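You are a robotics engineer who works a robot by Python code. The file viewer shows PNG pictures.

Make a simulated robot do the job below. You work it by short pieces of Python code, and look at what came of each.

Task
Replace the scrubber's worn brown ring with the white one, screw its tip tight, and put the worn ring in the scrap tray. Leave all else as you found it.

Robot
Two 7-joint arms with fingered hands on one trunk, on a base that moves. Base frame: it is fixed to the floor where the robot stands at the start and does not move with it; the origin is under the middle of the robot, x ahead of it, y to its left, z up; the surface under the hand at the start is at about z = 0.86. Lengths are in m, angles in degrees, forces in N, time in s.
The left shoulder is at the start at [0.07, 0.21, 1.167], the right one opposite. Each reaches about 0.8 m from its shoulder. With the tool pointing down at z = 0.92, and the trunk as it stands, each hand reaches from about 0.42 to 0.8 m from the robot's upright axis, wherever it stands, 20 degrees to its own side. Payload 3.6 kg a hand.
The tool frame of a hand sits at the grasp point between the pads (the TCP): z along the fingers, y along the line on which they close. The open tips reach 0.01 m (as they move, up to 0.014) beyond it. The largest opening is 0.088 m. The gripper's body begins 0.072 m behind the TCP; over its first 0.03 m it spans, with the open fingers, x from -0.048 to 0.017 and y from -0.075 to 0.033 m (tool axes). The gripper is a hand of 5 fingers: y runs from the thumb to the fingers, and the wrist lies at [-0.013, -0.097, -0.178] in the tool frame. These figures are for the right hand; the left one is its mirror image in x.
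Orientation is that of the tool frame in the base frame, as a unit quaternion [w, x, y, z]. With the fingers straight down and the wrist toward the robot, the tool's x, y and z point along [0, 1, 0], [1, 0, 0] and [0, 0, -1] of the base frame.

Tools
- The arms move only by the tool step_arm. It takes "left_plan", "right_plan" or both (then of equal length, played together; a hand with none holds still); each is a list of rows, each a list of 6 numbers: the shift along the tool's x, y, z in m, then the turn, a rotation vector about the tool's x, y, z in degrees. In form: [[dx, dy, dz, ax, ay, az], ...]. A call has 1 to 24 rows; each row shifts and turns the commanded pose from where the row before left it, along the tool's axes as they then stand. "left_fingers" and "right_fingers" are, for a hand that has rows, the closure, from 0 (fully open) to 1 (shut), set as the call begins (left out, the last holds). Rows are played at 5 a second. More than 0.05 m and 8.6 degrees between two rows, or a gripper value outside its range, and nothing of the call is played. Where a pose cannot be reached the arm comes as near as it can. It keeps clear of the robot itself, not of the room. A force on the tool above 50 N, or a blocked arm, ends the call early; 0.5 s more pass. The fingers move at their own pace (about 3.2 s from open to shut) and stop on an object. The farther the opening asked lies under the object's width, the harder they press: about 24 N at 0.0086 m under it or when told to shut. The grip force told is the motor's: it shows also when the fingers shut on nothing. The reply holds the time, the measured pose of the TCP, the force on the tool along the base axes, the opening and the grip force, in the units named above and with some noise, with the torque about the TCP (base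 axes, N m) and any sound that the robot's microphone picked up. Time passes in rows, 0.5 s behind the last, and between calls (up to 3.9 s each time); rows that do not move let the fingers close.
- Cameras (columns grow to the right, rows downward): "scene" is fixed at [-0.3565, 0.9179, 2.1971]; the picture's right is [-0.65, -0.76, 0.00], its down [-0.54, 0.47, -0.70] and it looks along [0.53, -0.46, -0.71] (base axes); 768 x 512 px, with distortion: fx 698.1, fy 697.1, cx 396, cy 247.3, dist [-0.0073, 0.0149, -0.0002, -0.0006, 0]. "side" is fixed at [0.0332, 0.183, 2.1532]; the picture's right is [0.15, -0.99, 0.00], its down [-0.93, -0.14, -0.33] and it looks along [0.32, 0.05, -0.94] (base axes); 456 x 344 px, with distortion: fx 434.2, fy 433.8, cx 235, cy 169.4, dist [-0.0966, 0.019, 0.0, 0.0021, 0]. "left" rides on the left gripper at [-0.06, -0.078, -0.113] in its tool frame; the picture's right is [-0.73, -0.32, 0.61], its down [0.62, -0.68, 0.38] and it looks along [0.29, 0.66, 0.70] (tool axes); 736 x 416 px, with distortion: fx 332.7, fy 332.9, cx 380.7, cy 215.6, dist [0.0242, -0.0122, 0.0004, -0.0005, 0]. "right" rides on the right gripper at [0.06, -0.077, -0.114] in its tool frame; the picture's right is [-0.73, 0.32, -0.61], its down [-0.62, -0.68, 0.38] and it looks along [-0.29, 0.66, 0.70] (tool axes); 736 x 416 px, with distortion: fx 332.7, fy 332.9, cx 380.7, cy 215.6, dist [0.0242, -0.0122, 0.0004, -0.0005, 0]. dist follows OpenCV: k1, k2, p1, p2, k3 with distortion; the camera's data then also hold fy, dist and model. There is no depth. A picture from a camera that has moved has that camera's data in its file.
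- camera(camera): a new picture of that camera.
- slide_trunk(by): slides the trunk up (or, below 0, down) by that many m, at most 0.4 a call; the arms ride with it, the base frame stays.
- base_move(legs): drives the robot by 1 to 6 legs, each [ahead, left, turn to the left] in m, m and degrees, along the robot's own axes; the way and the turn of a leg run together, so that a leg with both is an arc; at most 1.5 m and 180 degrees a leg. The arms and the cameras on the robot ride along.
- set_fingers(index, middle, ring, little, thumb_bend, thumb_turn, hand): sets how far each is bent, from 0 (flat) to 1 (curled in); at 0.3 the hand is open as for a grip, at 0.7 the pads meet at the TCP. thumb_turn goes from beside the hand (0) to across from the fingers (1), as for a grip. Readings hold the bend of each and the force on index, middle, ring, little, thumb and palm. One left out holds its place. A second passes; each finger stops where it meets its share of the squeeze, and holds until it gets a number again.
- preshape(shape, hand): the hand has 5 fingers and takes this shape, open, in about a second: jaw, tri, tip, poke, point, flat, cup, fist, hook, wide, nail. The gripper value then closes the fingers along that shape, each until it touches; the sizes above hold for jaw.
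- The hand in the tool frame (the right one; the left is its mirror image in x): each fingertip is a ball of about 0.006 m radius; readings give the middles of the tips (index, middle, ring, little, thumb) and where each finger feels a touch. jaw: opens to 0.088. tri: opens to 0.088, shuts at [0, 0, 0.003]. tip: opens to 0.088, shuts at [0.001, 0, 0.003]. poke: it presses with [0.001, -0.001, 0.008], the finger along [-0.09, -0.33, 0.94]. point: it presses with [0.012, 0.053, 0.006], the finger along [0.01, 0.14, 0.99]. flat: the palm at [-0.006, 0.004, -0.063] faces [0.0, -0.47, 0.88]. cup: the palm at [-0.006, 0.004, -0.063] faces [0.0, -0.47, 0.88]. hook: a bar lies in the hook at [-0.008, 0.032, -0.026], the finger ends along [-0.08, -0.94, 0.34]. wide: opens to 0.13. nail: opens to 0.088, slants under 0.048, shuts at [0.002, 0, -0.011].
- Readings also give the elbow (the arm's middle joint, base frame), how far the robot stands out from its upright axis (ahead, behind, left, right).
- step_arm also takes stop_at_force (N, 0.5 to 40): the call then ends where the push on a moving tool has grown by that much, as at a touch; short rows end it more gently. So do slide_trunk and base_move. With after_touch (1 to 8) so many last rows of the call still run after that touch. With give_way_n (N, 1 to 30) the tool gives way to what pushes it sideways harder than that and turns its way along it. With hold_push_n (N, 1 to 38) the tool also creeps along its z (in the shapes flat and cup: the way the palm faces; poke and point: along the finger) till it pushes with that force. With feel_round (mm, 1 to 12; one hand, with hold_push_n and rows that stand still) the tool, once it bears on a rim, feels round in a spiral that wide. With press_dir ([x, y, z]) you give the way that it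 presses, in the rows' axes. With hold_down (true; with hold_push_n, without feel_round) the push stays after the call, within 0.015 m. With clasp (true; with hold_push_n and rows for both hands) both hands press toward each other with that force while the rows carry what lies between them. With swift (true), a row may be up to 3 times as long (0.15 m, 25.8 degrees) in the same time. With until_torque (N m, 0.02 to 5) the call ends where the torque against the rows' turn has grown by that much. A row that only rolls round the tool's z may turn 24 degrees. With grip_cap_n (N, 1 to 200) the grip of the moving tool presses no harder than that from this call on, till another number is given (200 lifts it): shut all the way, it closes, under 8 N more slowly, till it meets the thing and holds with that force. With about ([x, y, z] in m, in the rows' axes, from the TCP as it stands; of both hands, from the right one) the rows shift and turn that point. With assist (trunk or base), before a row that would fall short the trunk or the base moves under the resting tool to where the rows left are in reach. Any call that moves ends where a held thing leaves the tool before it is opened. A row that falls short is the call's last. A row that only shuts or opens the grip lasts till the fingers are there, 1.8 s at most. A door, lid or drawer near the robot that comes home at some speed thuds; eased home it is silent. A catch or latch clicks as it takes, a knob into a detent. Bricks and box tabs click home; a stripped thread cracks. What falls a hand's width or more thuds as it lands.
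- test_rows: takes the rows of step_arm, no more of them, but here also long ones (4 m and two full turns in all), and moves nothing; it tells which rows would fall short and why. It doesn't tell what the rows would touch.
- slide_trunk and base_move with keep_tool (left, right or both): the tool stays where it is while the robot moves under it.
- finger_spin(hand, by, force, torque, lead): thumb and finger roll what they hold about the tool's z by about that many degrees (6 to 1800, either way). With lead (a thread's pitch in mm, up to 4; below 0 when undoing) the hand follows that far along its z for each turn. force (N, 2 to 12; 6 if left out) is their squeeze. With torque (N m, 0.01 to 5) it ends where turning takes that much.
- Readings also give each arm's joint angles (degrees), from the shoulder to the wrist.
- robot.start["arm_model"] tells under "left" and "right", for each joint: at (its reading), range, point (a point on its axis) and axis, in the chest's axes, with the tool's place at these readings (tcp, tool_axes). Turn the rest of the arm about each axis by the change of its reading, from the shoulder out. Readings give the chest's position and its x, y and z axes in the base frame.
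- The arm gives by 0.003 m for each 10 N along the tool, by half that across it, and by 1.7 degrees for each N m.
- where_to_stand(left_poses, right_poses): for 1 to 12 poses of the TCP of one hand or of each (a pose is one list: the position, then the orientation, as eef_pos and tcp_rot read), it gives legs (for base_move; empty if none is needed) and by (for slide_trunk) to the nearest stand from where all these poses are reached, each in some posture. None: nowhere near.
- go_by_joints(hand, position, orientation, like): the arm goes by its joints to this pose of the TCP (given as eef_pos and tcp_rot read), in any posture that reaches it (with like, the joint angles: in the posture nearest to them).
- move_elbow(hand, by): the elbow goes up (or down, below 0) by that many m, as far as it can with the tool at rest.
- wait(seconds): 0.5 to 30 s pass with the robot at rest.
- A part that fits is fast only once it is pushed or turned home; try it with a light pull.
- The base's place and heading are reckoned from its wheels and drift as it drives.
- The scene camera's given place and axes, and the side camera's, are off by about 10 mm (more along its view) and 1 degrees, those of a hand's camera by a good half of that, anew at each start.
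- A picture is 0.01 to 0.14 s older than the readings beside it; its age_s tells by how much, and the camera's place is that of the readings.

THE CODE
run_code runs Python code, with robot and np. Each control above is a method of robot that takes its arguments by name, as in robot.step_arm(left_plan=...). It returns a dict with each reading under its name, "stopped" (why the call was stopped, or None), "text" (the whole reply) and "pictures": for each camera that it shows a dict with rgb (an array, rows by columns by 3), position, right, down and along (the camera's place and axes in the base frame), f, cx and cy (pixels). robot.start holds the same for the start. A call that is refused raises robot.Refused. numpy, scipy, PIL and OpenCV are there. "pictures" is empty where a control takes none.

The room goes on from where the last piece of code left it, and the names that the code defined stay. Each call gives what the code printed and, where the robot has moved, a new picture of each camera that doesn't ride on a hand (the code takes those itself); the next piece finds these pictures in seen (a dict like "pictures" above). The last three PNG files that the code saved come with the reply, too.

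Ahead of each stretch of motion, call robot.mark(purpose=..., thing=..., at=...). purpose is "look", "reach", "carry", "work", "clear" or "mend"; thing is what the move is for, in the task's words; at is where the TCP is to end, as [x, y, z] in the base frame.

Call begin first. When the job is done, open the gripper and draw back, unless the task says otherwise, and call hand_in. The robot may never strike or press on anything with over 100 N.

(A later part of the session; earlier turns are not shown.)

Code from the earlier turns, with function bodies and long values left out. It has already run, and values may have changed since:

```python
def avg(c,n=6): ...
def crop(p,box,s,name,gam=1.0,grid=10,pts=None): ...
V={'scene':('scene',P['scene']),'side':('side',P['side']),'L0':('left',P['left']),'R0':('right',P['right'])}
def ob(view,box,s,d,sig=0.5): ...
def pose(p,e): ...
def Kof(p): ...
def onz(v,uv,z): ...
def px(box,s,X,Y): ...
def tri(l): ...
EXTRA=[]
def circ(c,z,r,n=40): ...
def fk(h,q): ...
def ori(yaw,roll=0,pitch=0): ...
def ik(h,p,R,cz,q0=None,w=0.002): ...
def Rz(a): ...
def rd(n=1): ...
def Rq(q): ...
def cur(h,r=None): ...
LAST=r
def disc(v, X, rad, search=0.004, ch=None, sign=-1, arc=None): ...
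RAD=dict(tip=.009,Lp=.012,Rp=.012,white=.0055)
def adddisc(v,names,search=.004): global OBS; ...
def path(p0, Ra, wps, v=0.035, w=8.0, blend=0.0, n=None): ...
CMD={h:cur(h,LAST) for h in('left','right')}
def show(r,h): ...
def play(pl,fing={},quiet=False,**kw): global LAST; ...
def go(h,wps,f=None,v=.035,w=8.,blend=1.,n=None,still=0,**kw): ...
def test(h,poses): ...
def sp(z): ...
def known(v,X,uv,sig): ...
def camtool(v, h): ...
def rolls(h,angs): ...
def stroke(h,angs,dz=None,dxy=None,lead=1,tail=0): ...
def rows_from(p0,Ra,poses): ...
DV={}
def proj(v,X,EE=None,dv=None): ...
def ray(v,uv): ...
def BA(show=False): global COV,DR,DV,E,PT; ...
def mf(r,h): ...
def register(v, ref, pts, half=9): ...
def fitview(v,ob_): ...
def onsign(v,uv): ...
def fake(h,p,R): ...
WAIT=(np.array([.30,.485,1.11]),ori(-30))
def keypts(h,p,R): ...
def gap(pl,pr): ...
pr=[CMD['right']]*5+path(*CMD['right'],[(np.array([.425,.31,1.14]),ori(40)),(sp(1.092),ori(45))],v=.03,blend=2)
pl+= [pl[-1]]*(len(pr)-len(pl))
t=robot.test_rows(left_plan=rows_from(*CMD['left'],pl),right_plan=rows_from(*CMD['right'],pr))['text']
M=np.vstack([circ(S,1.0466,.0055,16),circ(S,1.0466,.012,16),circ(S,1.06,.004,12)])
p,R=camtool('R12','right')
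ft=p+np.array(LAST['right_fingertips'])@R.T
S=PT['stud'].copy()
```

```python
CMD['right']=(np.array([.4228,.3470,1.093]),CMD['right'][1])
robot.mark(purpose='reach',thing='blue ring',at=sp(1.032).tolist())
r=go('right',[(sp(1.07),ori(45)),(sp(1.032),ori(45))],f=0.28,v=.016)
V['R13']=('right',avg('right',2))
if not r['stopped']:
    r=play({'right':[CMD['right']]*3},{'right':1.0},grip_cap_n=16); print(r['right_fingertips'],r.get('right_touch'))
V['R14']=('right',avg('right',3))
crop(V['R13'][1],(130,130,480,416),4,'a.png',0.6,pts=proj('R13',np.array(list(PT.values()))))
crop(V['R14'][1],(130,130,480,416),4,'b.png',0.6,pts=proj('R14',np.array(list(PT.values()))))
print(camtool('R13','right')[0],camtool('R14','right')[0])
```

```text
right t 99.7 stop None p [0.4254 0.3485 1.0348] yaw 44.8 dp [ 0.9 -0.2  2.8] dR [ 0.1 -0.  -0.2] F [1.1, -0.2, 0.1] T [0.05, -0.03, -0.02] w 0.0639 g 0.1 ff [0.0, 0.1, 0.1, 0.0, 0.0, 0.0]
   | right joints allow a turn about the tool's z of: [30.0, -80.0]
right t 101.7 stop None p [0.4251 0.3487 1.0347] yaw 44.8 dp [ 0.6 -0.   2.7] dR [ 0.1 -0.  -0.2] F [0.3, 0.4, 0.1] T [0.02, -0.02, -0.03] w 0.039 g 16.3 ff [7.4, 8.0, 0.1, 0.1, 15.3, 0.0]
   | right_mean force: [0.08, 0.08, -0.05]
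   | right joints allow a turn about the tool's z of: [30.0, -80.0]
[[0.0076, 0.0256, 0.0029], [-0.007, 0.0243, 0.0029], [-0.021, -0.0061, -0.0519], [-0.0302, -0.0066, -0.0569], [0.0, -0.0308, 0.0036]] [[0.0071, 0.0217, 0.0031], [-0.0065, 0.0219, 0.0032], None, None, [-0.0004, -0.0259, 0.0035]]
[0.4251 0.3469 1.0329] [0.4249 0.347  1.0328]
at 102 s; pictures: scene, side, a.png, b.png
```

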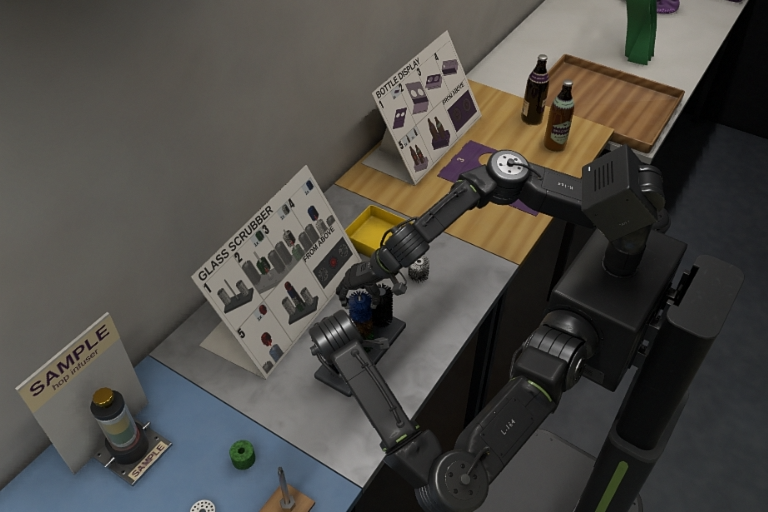

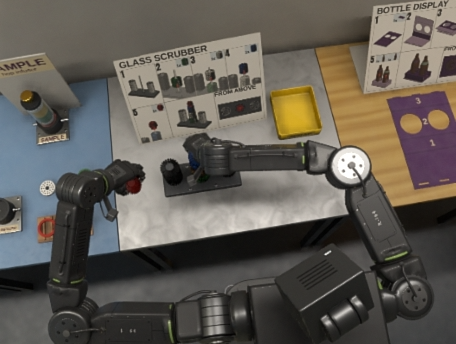

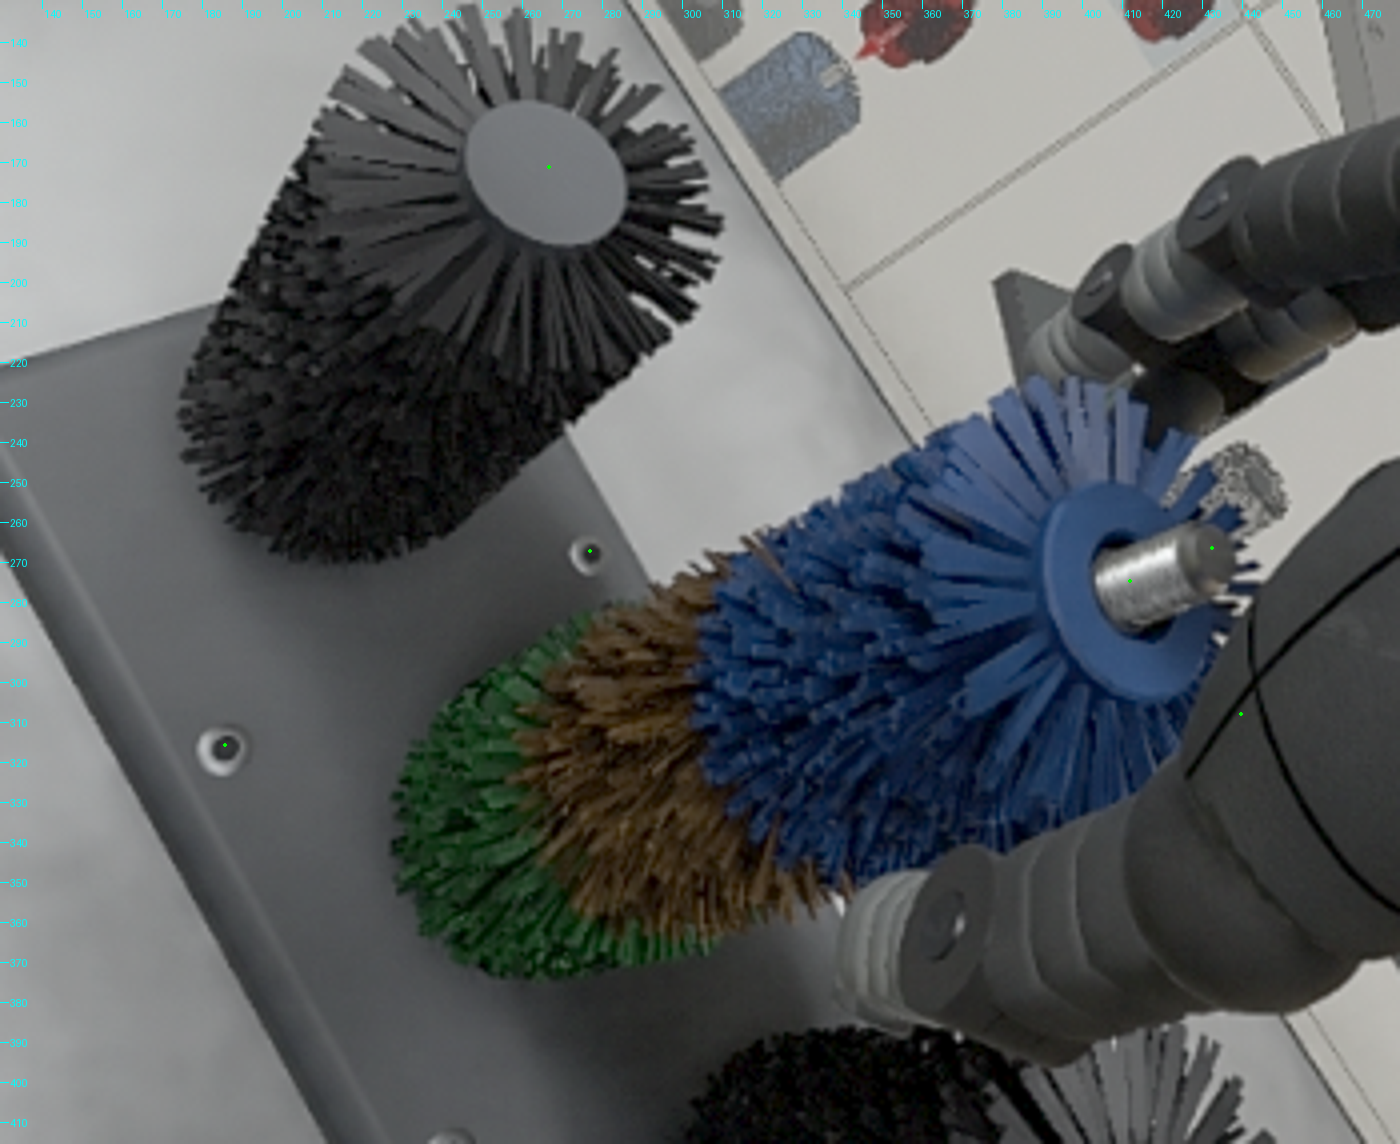

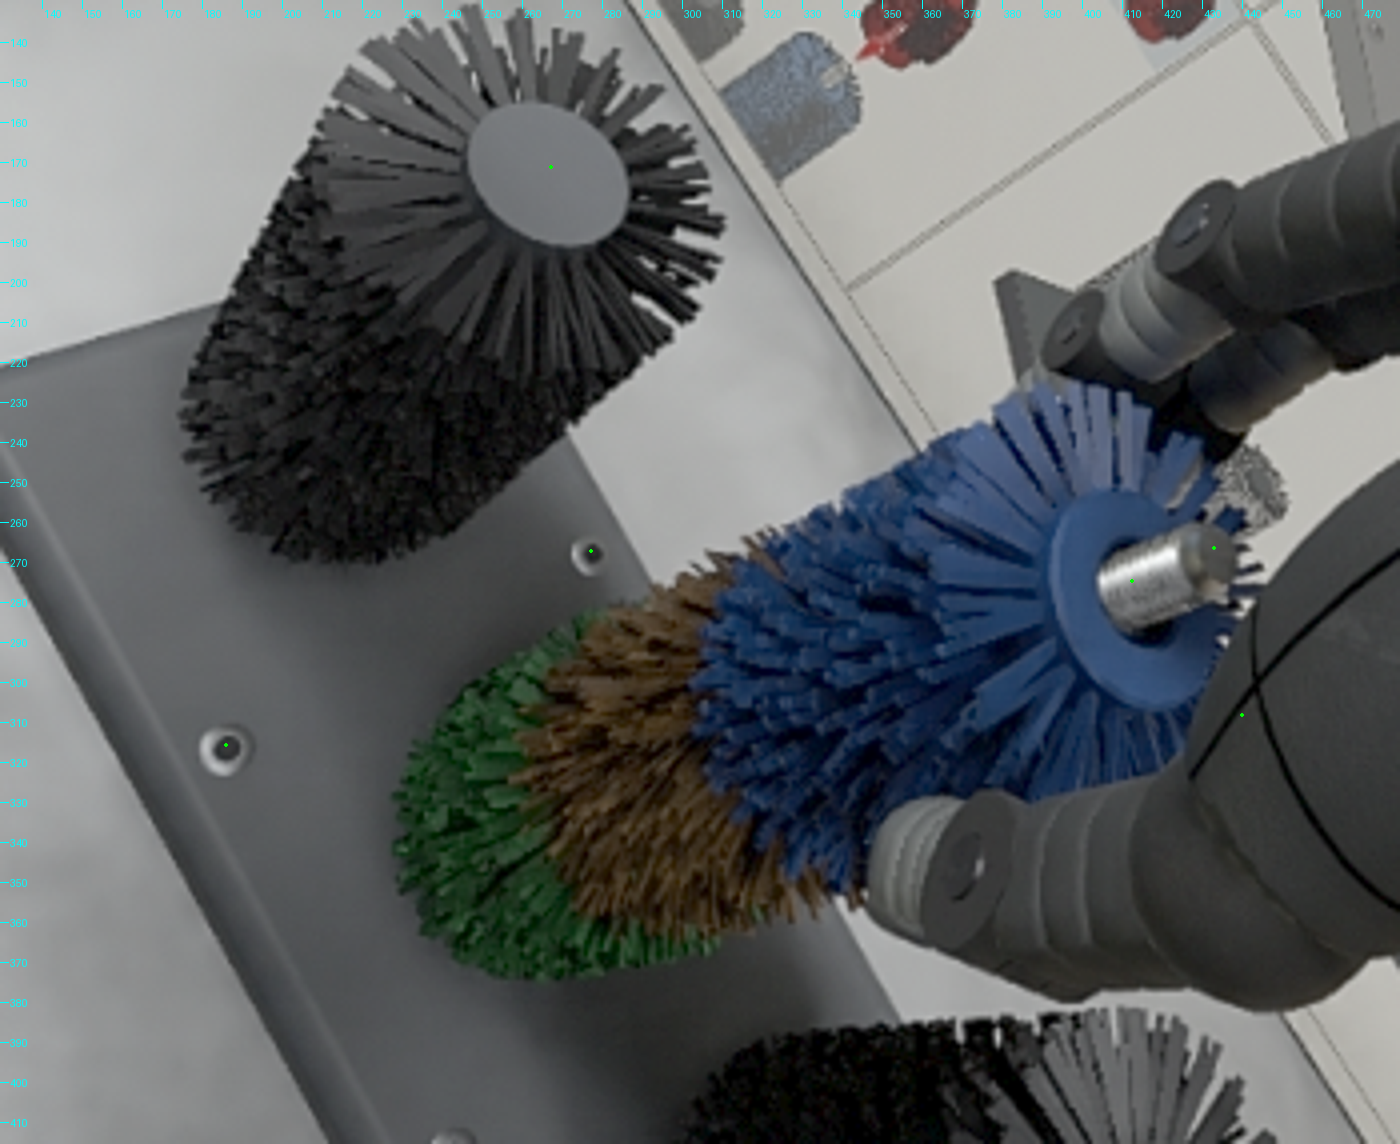

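```python
BLUEON=(CMD['right'][0].copy(),CMD['right'][1].copy())
PARK=np.array([.405,.135,.897]); R45=ori(45)
def up(p,d): return np.array(p,float)+[0,0,d]
p0=CMD['right'][0]
pl=[(up(p0,d),R45) for d in(.005,.016,.031,.047,.063,.078)]
pl+=path(*pl[-1],[(np.array([.42,.31,1.118]),R45),(np.array([.408,.165,1.06]),R45),(up(PARK,.08),R45),(up(PARK,.008),R45)],v=.03,blend=1)
t=robot.test_rows(right_plan=rows_from(*CMD['right'],pl))['text']; print(len(pl),t)
if 'every row' in t:
    robot.mark(purpose='carry',thing='blue ring',at=PARK.tolist())
    r=play({'right':pl})
    if not r['stopped']:
        r=play({'right':[(up(PARK,d),R45) for d in(.0055,.003,.001,-.0005,-.002,-.0035,-.005,-.0065)]},stop_at_force=2.5)
    V['R15']=('right',avg('right',3))
    crop(V['R15'][1],(0,0,736,416),2,'a.png',0.7,grid=50,pts=proj('R15',np.array(list(PT.values()))))
    V['L15']=('left',avg('left',3))
    crop(V['L15'][1],(340,20,560,220),6,'b.png',0.6,pts=proj('L15',np.array(list(PT.values()))))
```

```text
19 every row is in reach
right fingertips at the last pose, as now bent (base frame): [[0.418, 0.159, 0.902], [0.429, 0.149, 0.902], [0.417, 0.117, 0.957], [0.422, 0.11, 0.962], [0.385, 0.115, 0.902]]
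right t 106.1 stop None p [0.405  0.136  0.9049] yaw 44.8 dp [ 0.   1.  -0.1] dR [ 0.1  0.2 -0.2] F [0.7, -0.2, 0.6] T [-0.03, 0.0, 0.0] w 0.0389 g 15.6 ff [7.4, 8.3, 0.1, 0.0, 15.5, 0.1]
   | right joints allow a turn about the tool's z of: [120.0, -40.0]
right t 107.8 stop stopped in row 6 (right hand): the force on the tool changed by as much as was asked; the commanded pose now lies on the row's line, as far along as the tool got p [0.406  0.137  0.8989] yaw 44.8 dp [1.  2.  8.4] dR [ 0.   0.1 -0.2] F [0.3, -0.6, 0.3] T [0.04, 0.0, -0.01] w 0.039 g 16.0 ff [7.4, 8.5, 0.0, 0.0, 15.7, 0.0]
   | right joints allow a turn about the tool's z of: [120.0, -40.0]
   | stopped in row 6 (right hand): the force on the tool changed by as much as was asked; the commanded pose now lies on the row's line, as far along as the tool got
at 108 s; pictures: scene, side, a.png, b.png
```

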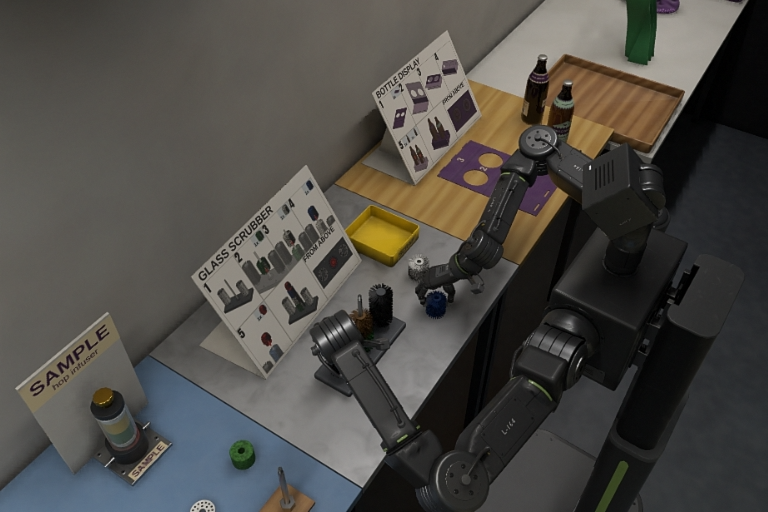

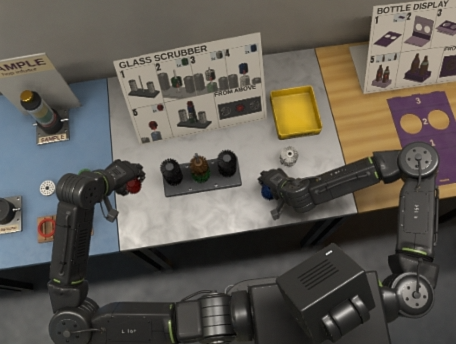

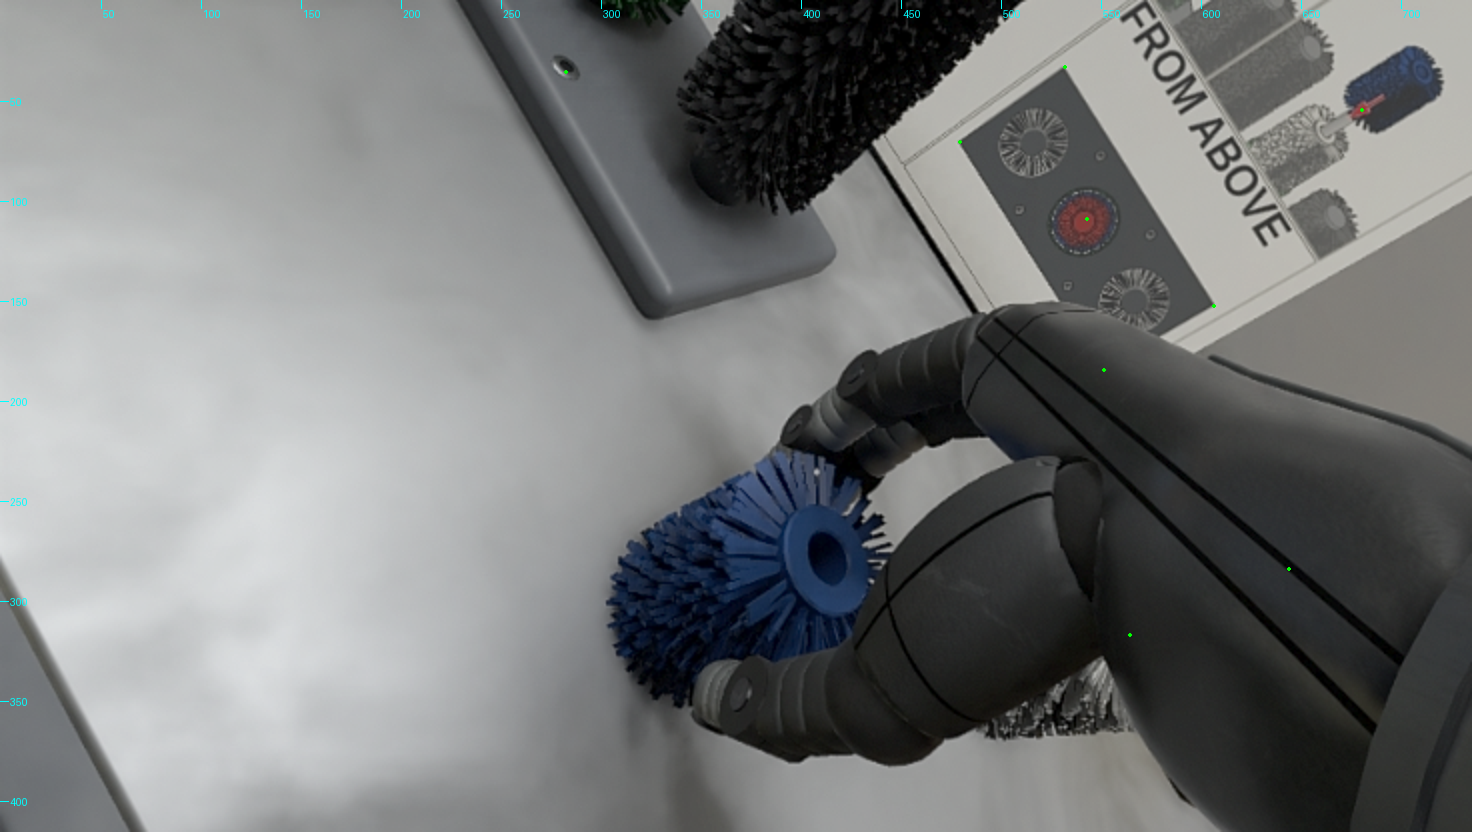

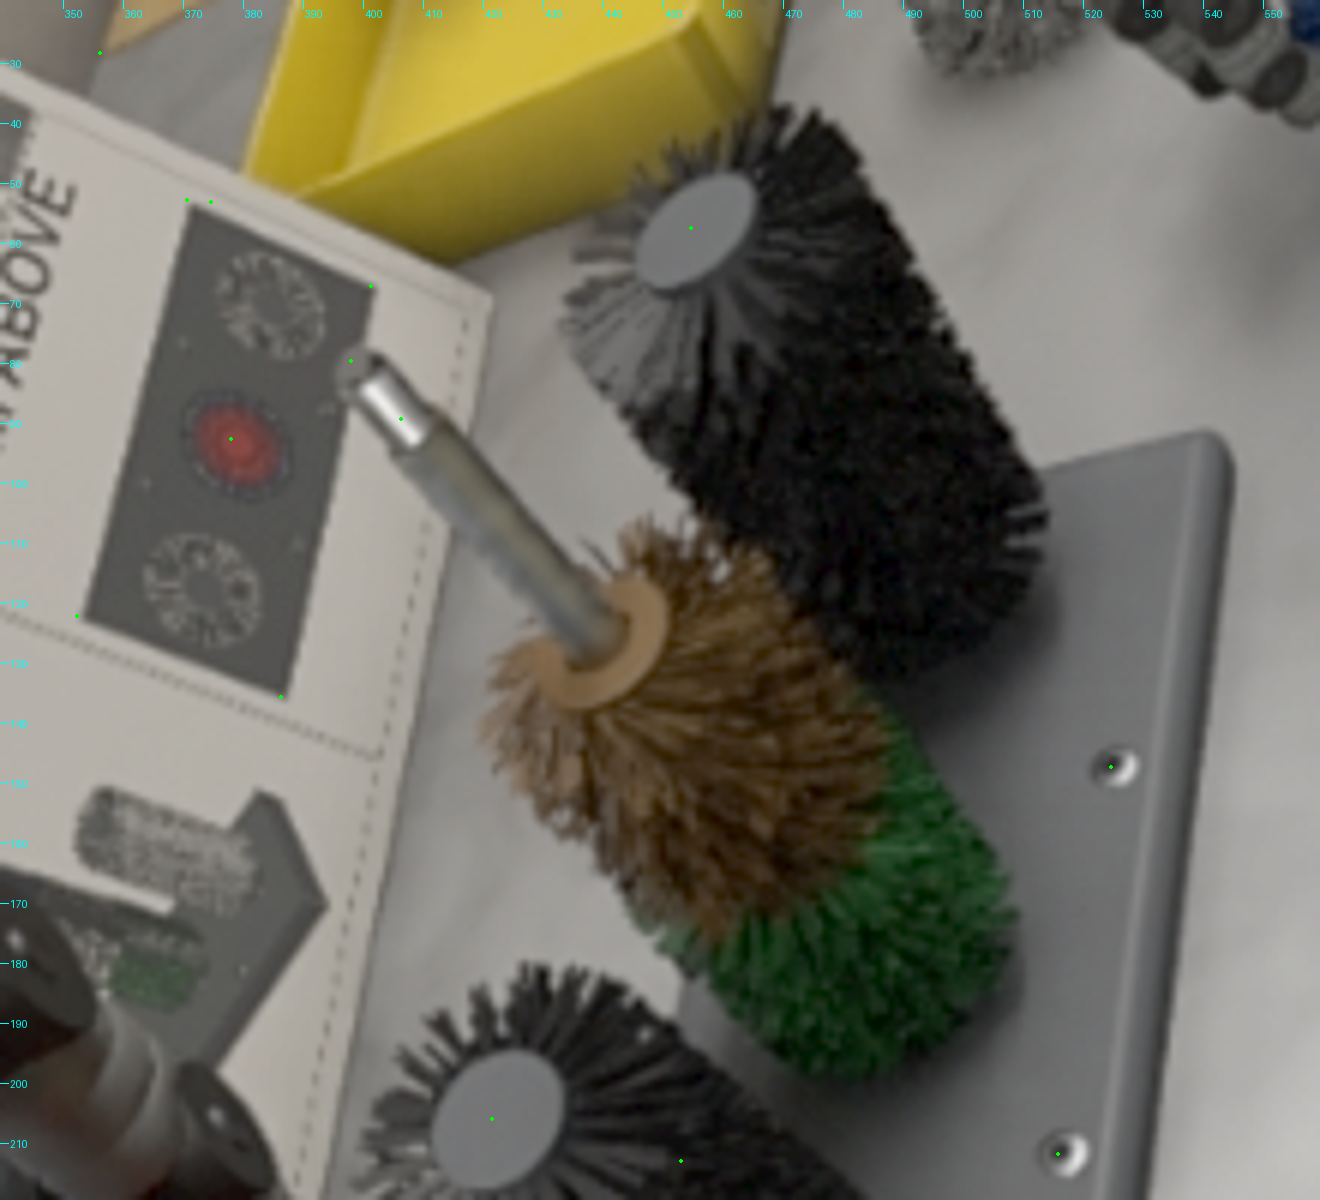

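```python
CMD['right']=(np.array([.405,.135,.8982]),R45); PARK=CMD['right'][0].copy()
RB=ori(35,28); GC=np.array([0,-.0015,.003])
def gp(c,R=RB): return np.array(c,float)-R@GC
pl=[CMD['right']]+path(*CMD['right'],[(up(PARK,.06),R45),(np.array([.41,.17,1.04]),ori(42,8)),(gp([S[0]+.008,S[1]-.03,1.10]),ori(36,25)),(gp(sp(1.08)),RB),(gp(sp(1.03)),RB)],v=.03,blend=.9)
t=robot.test_rows(right_plan=rows_from(*CMD['right'],pl+[(gp(sp(.978)),RB),(gp(sp(1.115)),RB),(np.array([.668,.075,.98]),ori(25,28)),(np.array([.668,.075,.9]),ori(25,28))]))['text']; print(len(pl),t)
if 'every row' in t:
    robot.mark(purpose='reach',thing='worn brown ring',at=gp(sp(.978)).tolist())
    r=play({'right':pl},{'right':.22})
    V['R16']=('right',avg('right',3)); V['L16']=('left',avg('left',3))
    crop(V['R16'][1],(130,130,600,416),3,'a.png',0.6,grid=50,pts=proj('R16',np.array(list(PT.values()))))
    crop(V['L16'][1],(280,0,560,220),5,'b.png',0.6,pts=proj('L16',np.array(list(PT.values()))))
    print(camtool('R16','right')[0],CMD['right'][0])
```

```text
16 every row is in reach
right fingertips at the last pose, as now bent (base frame): [[0.687, 0.094, 0.901], [0.694, 0.082, 0.894], [0.684, 0.034, 0.938], [0.688, 0.024, 0.938], [0.642, 0.065, 0.897]]
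right t 112.6 stop None p [0.4267 0.3497 1.032 ] yaw 35.0 dp [ 0.2  1.3 -0.6] dR [-0.2 -0.1  0. ] F [-0.4, -0.3, 0.5] T [0.0, 0.01, -0.03] w 0.0704 g 0.1 ff [0.1, 0.0, 0.1, 0.1, 0.1, 0.0]
   | right joints allow a turn about the tool's z of: [60.0, -100.0]
[0.4267 0.3493 1.0316] [0.4265 0.3484 1.0326]
at 113 s; pictures: scene, side, a.png, b.png
```

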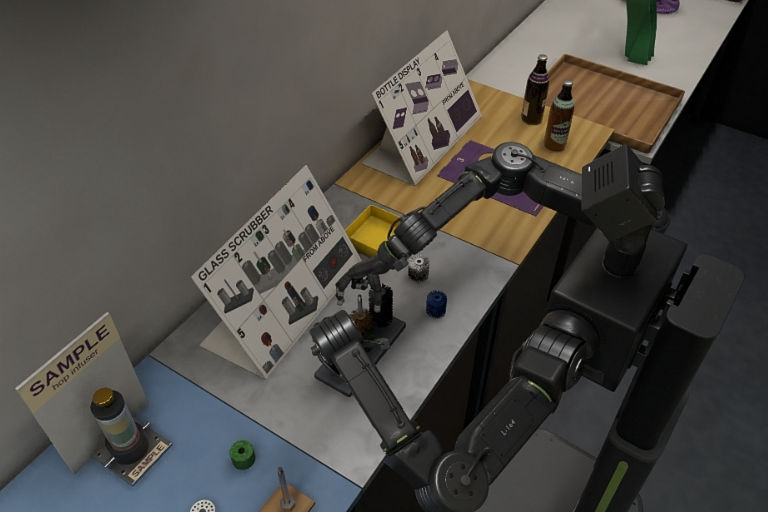

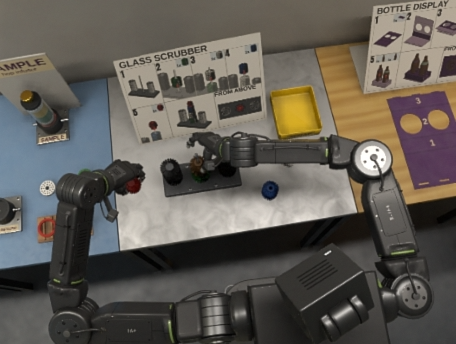

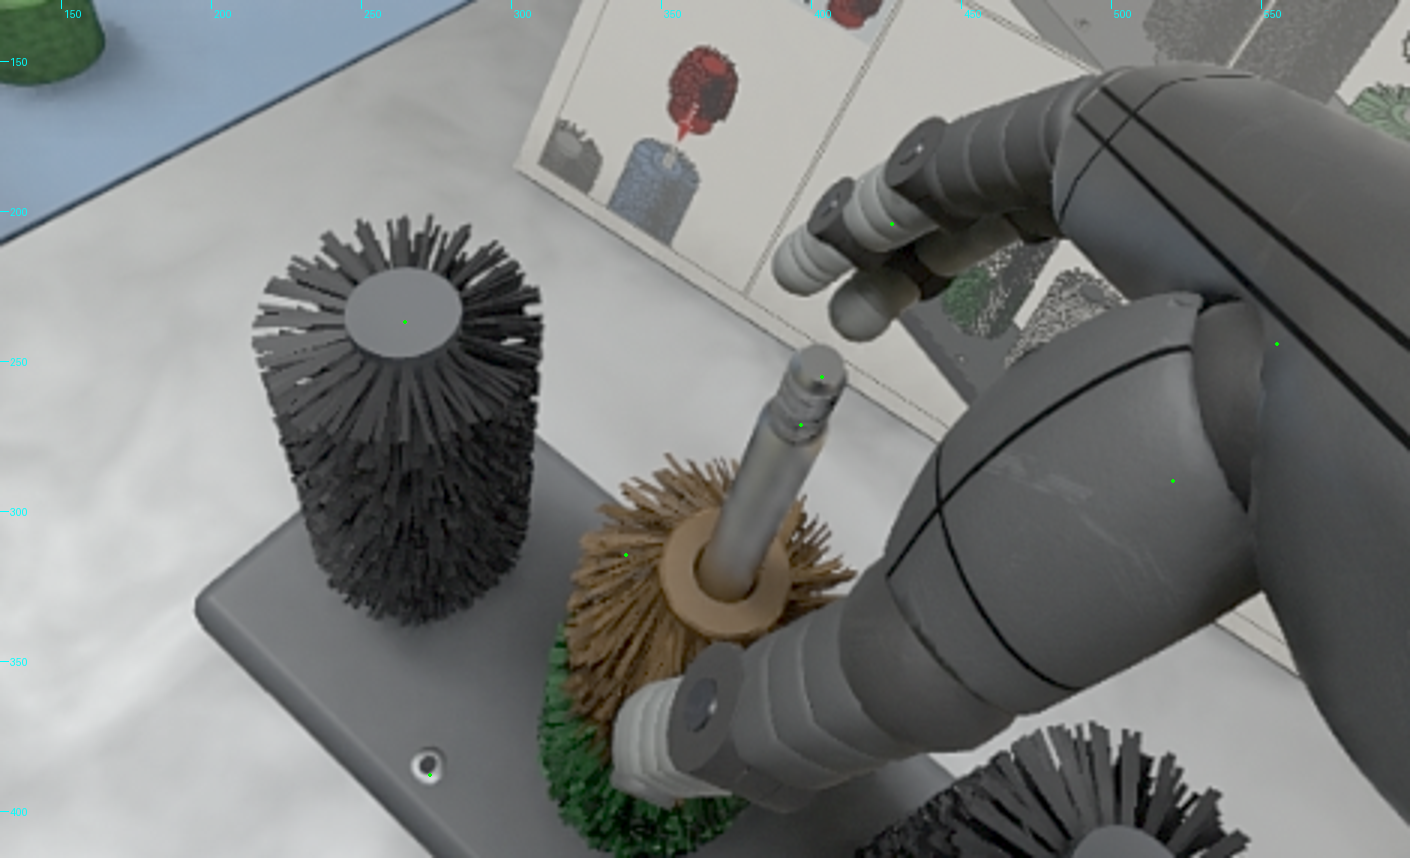

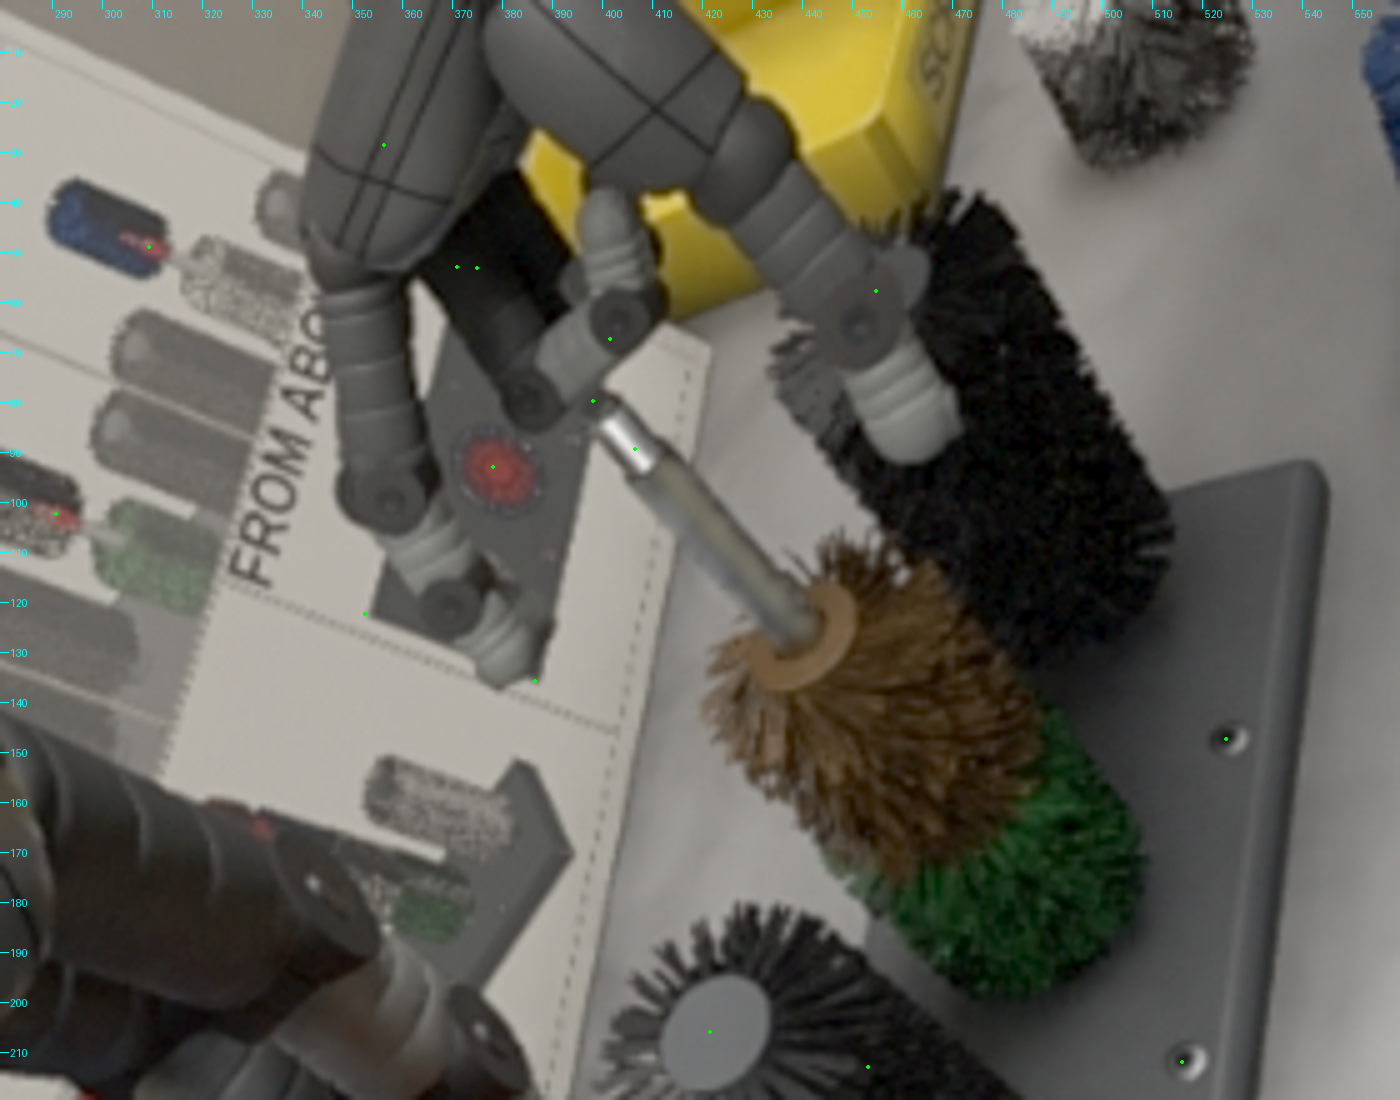

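```python
robot.mark(purpose='reach',thing='worn brown ring',at=gp(sp(.976)).tolist())
r=go('right',[(gp(sp(.976)),RB)],f=.28,v=.015)
V['R17']=('right',avg('right',1))
if not r['stopped'] and np.linalg.norm(r['right_wrist_force'])<3:
    r=play({'right':[CMD['right']]*3},{'right':1.0},grip_cap_n=14); print(r['right_fingertips'],r.get('right_touch'))
V['R18']=('right',avg('right',3)); V['L18']=('left',avg('left',3))
crop(V['R18'][1],(200,60,600,416),3,'a.png',0.6,grid=50,pts=proj('R18',np.array(list(PT.values()))))
crop(V['L18'][1],(280,0,560,220),5,'b.png',0.6,pts=proj('L18',np.array(list(PT.values()))))
print(camtool('R18','right')[0],CMD['right'][0])
```

```text
right t 114.0 stop None p [0.4287 0.3492 0.9791] yaw 35.0 dp [2.2 0.8 0.5] dR [-0.2 -0.1  0. ] F [0.3, 0.3, -1.1] T [-0.04, 0.0, 0.0] w 0.063 g 0.0 ff [0.0, 0.0, 0.0, 0.0, 0.0, 0.0]
   | right joints allow a turn about the tool's z of: [70.0, -30.0]
right t 115.9 stop None p [0.4286 0.3491 0.9792] yaw 35.0 dp [2.1 0.7 0.6] dR [-0.2 -0.1  0. ] F [-0.9, 0.8, 0.3] T [0.0, -0.01, 0.0] w 0.0462 g 13.8 ff [6.7, 6.8, 0.0, 0.1, 13.5, 0.0]
   | right_mean force: [-0.17, -0.08, -0.03]
   | right joints allow a turn about the tool's z of: [70.0, -30.0]
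[[0.007, 0.0279, 0.0031], [-0.0086, 0.0271, 0.003], [-0.0218, -0.0063, -0.0522], [-0.03, -0.0074, -0.0558], [-0.0003, -0.0319, 0.0026]] [[0.0073, 0.0239, 0.0031], [-0.008, 0.024, 0.003], None, None, [0.0, -0.0288, 0.0032]]
[0.4269 0.3491 0.9773] [0.4265 0.3484 0.9786]
at 116 s; pictures: scene, side, a.png, b.png
```

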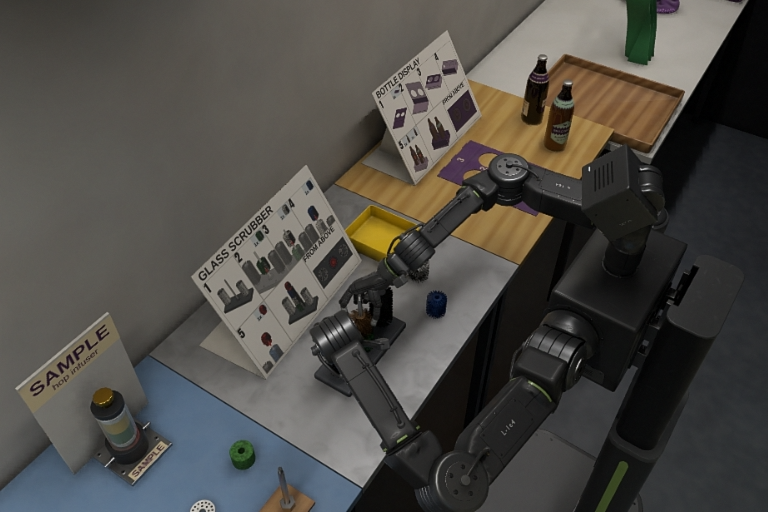

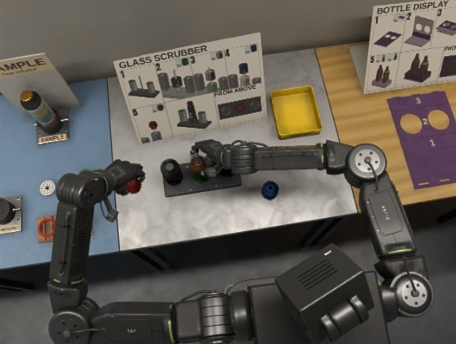

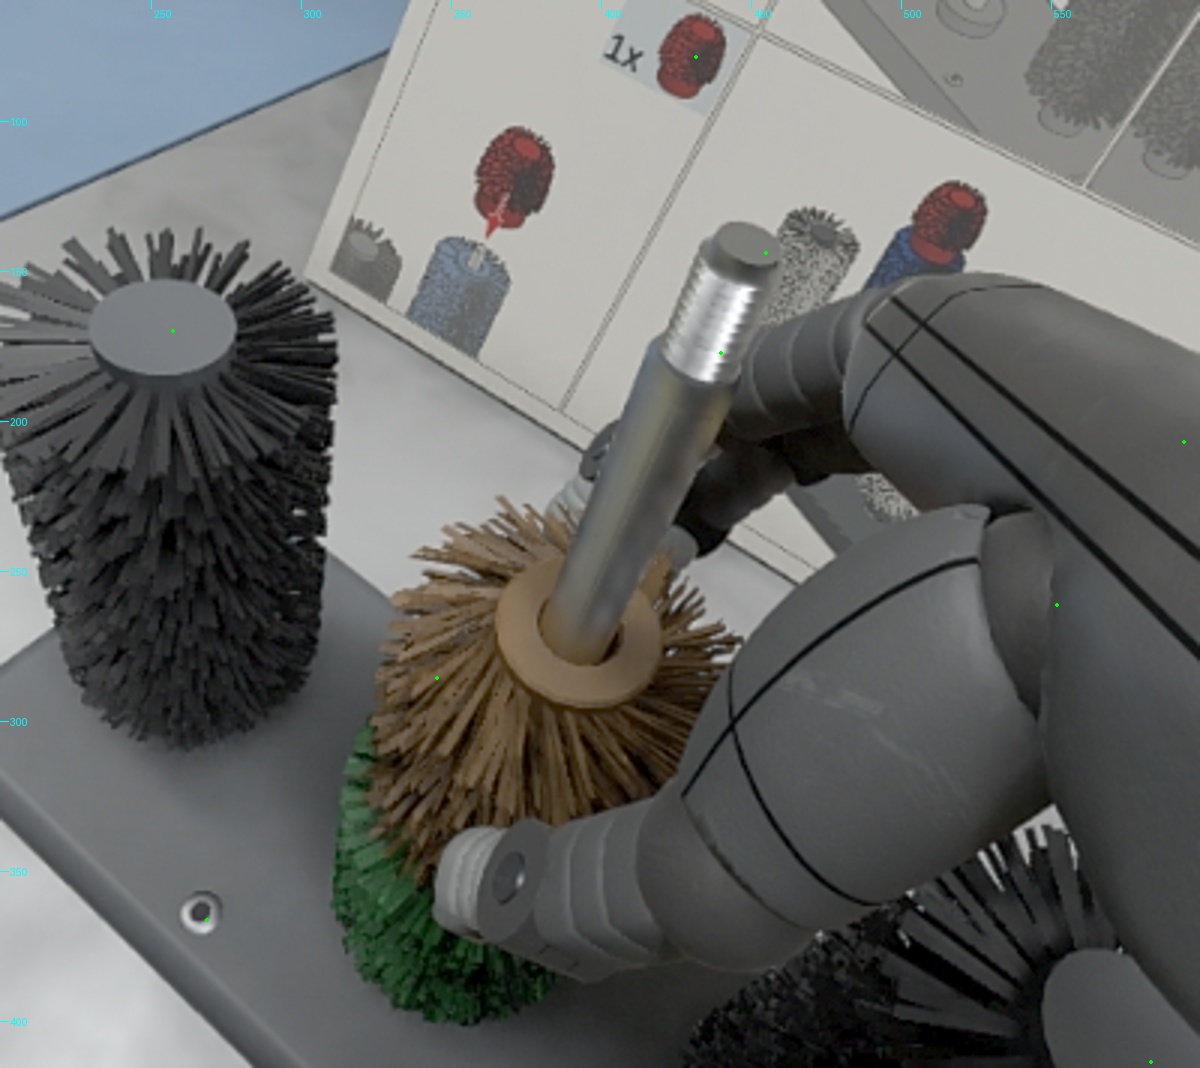

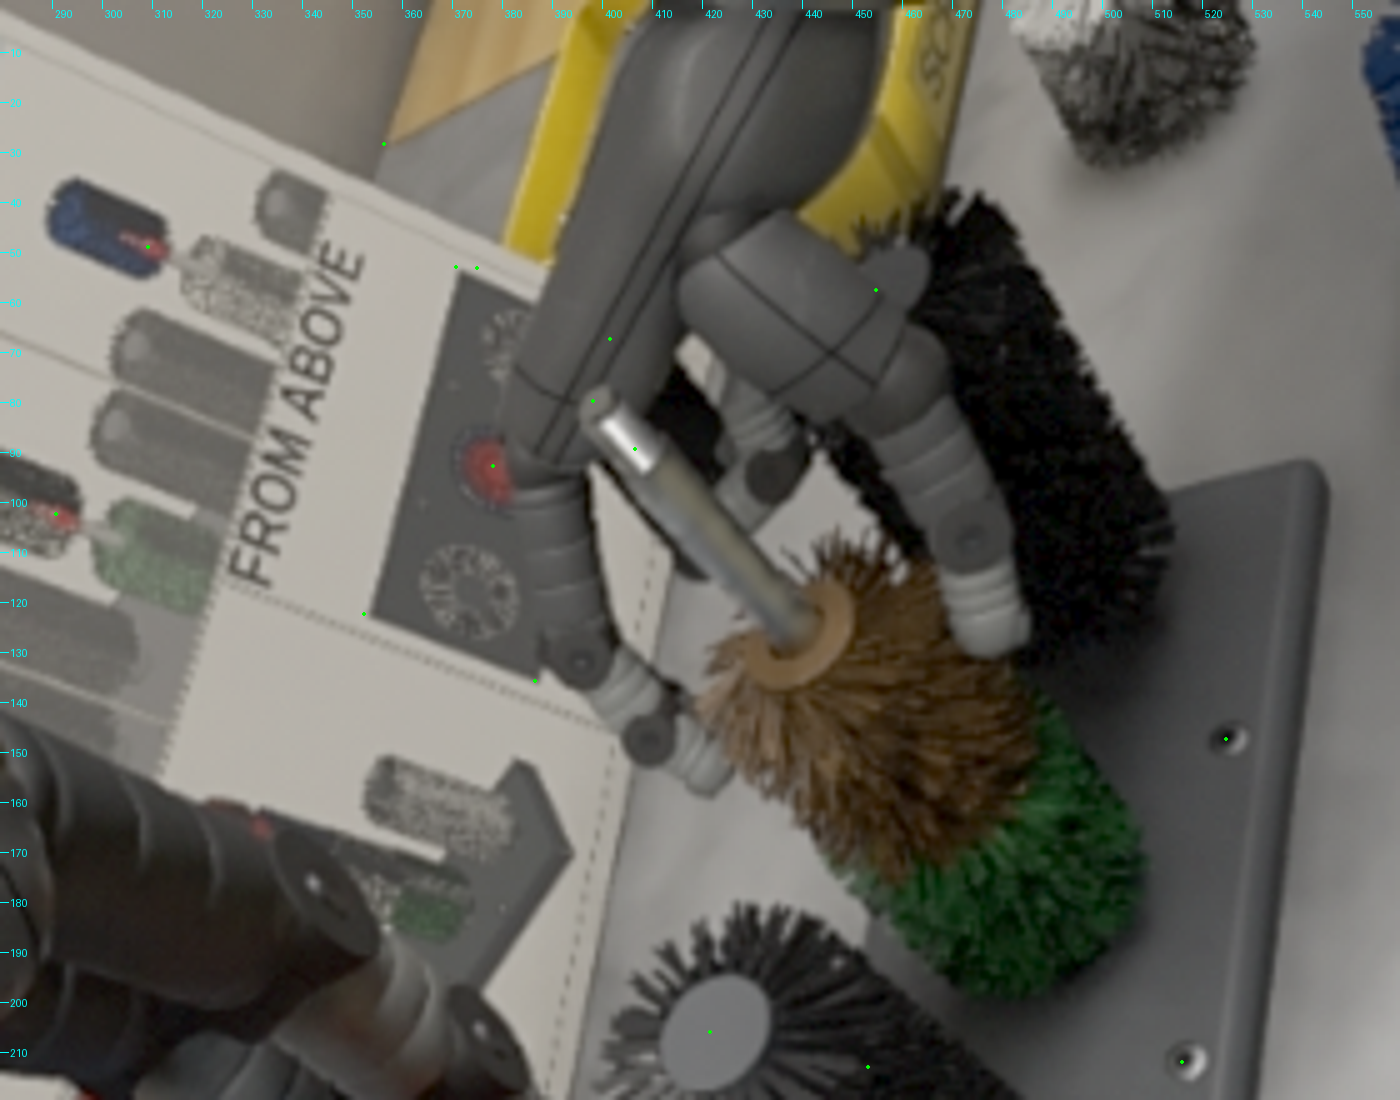

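```python
BROWNON=(CMD['right'][0].copy(),CMD['right'][1].copy())
RT=ori(27,28); TR=gp([.672,.078,.897],RT); p0=CMD['right'][0]
pl=[(up(p0,d),RB) for d in(.005,.016,.032,.05,.068,.086,.104,.12,.133)]
pl+=path(*pl[-1],[(p0+[.025,-.028,.14],RB),(np.array([.64,.11,1.02]),RT),(up(TR,.07),RT),(up(TR,.010),RT)],v=.038,blend=.9)
t=robot.test_rows(right_plan=rows_from(*CMD['right'],pl))['text']; print(len(pl),t)
if 'every row' in t:
    robot.mark(purpose='carry',thing='worn brown ring',at=TR.tolist())
    r=play({'right':pl})
    if not r['stopped']:
        r=play({'right':[(up(TR,d),RT) for d in(.007,.0045,.0025,.001,-.0005,-.002,-.0035,-.005,-.0065,-.008)]},stop_at_force=2.5)
    V['R19']=('right',avg('right',3))
    crop(V['R19'][1],(0,0,736,416),2,'a.png',0.7,grid=50,pts=proj('R19',np.array(list(PT.values()))))
    crop(V['R19'][1],(200,60,600,416),3,'b.png',0.6,grid=50)
```

```text
23 every row is in reach
right fingertips at the last pose, as now bent (base frame): [[0.697, 0.098, 0.91], [0.702, 0.086, 0.903], [0.689, 0.038, 0.945], [0.693, 0.028, 0.944], [0.646, 0.065, 0.906]]
right t 121.1 stop None p [0.6742 0.0775 0.907 ] yaw 26.8 dp [ 0.2  0.1 -2.6] dR [-0.1 -0.2 -0.2] F [0.9, -0.1, -0.4] T [-0.01, 0.01, 0.01] w 0.0457 g 13.8 ff [6.7, 6.8, 0.0, 0.0, 13.4, 0.0]
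   | right joints allow a turn about the tool's z of: [80.0, -50.0]
right t 122.7 stop stopped in row 6 (right hand): the force on the tool changed by as much as was asked; the commanded pose now lies on the row's line, as far along as the tool got p [0.6764 0.0768 0.9019] yaw 26.8 dp [ 2.4 -0.6 10.3] dR [-0.1 -0.2 -0.2] F [0.2, -0.9, 1.3] T [-0.01, 0.01, -0.01] w 0.0457 g 14.0 ff [6.6, 6.7, 0.0, 0.0, 13.3, 0.0]
   | right joints allow a turn about the tool's z of: [80.0, -40.0]
   | stopped in row 6 (right hand): the force on the tool changed by as much as was asked; the commanded pose now lies on the row's line, as far along as the tool got
at 123 s; pictures: scene, side, a.png, b.png
```

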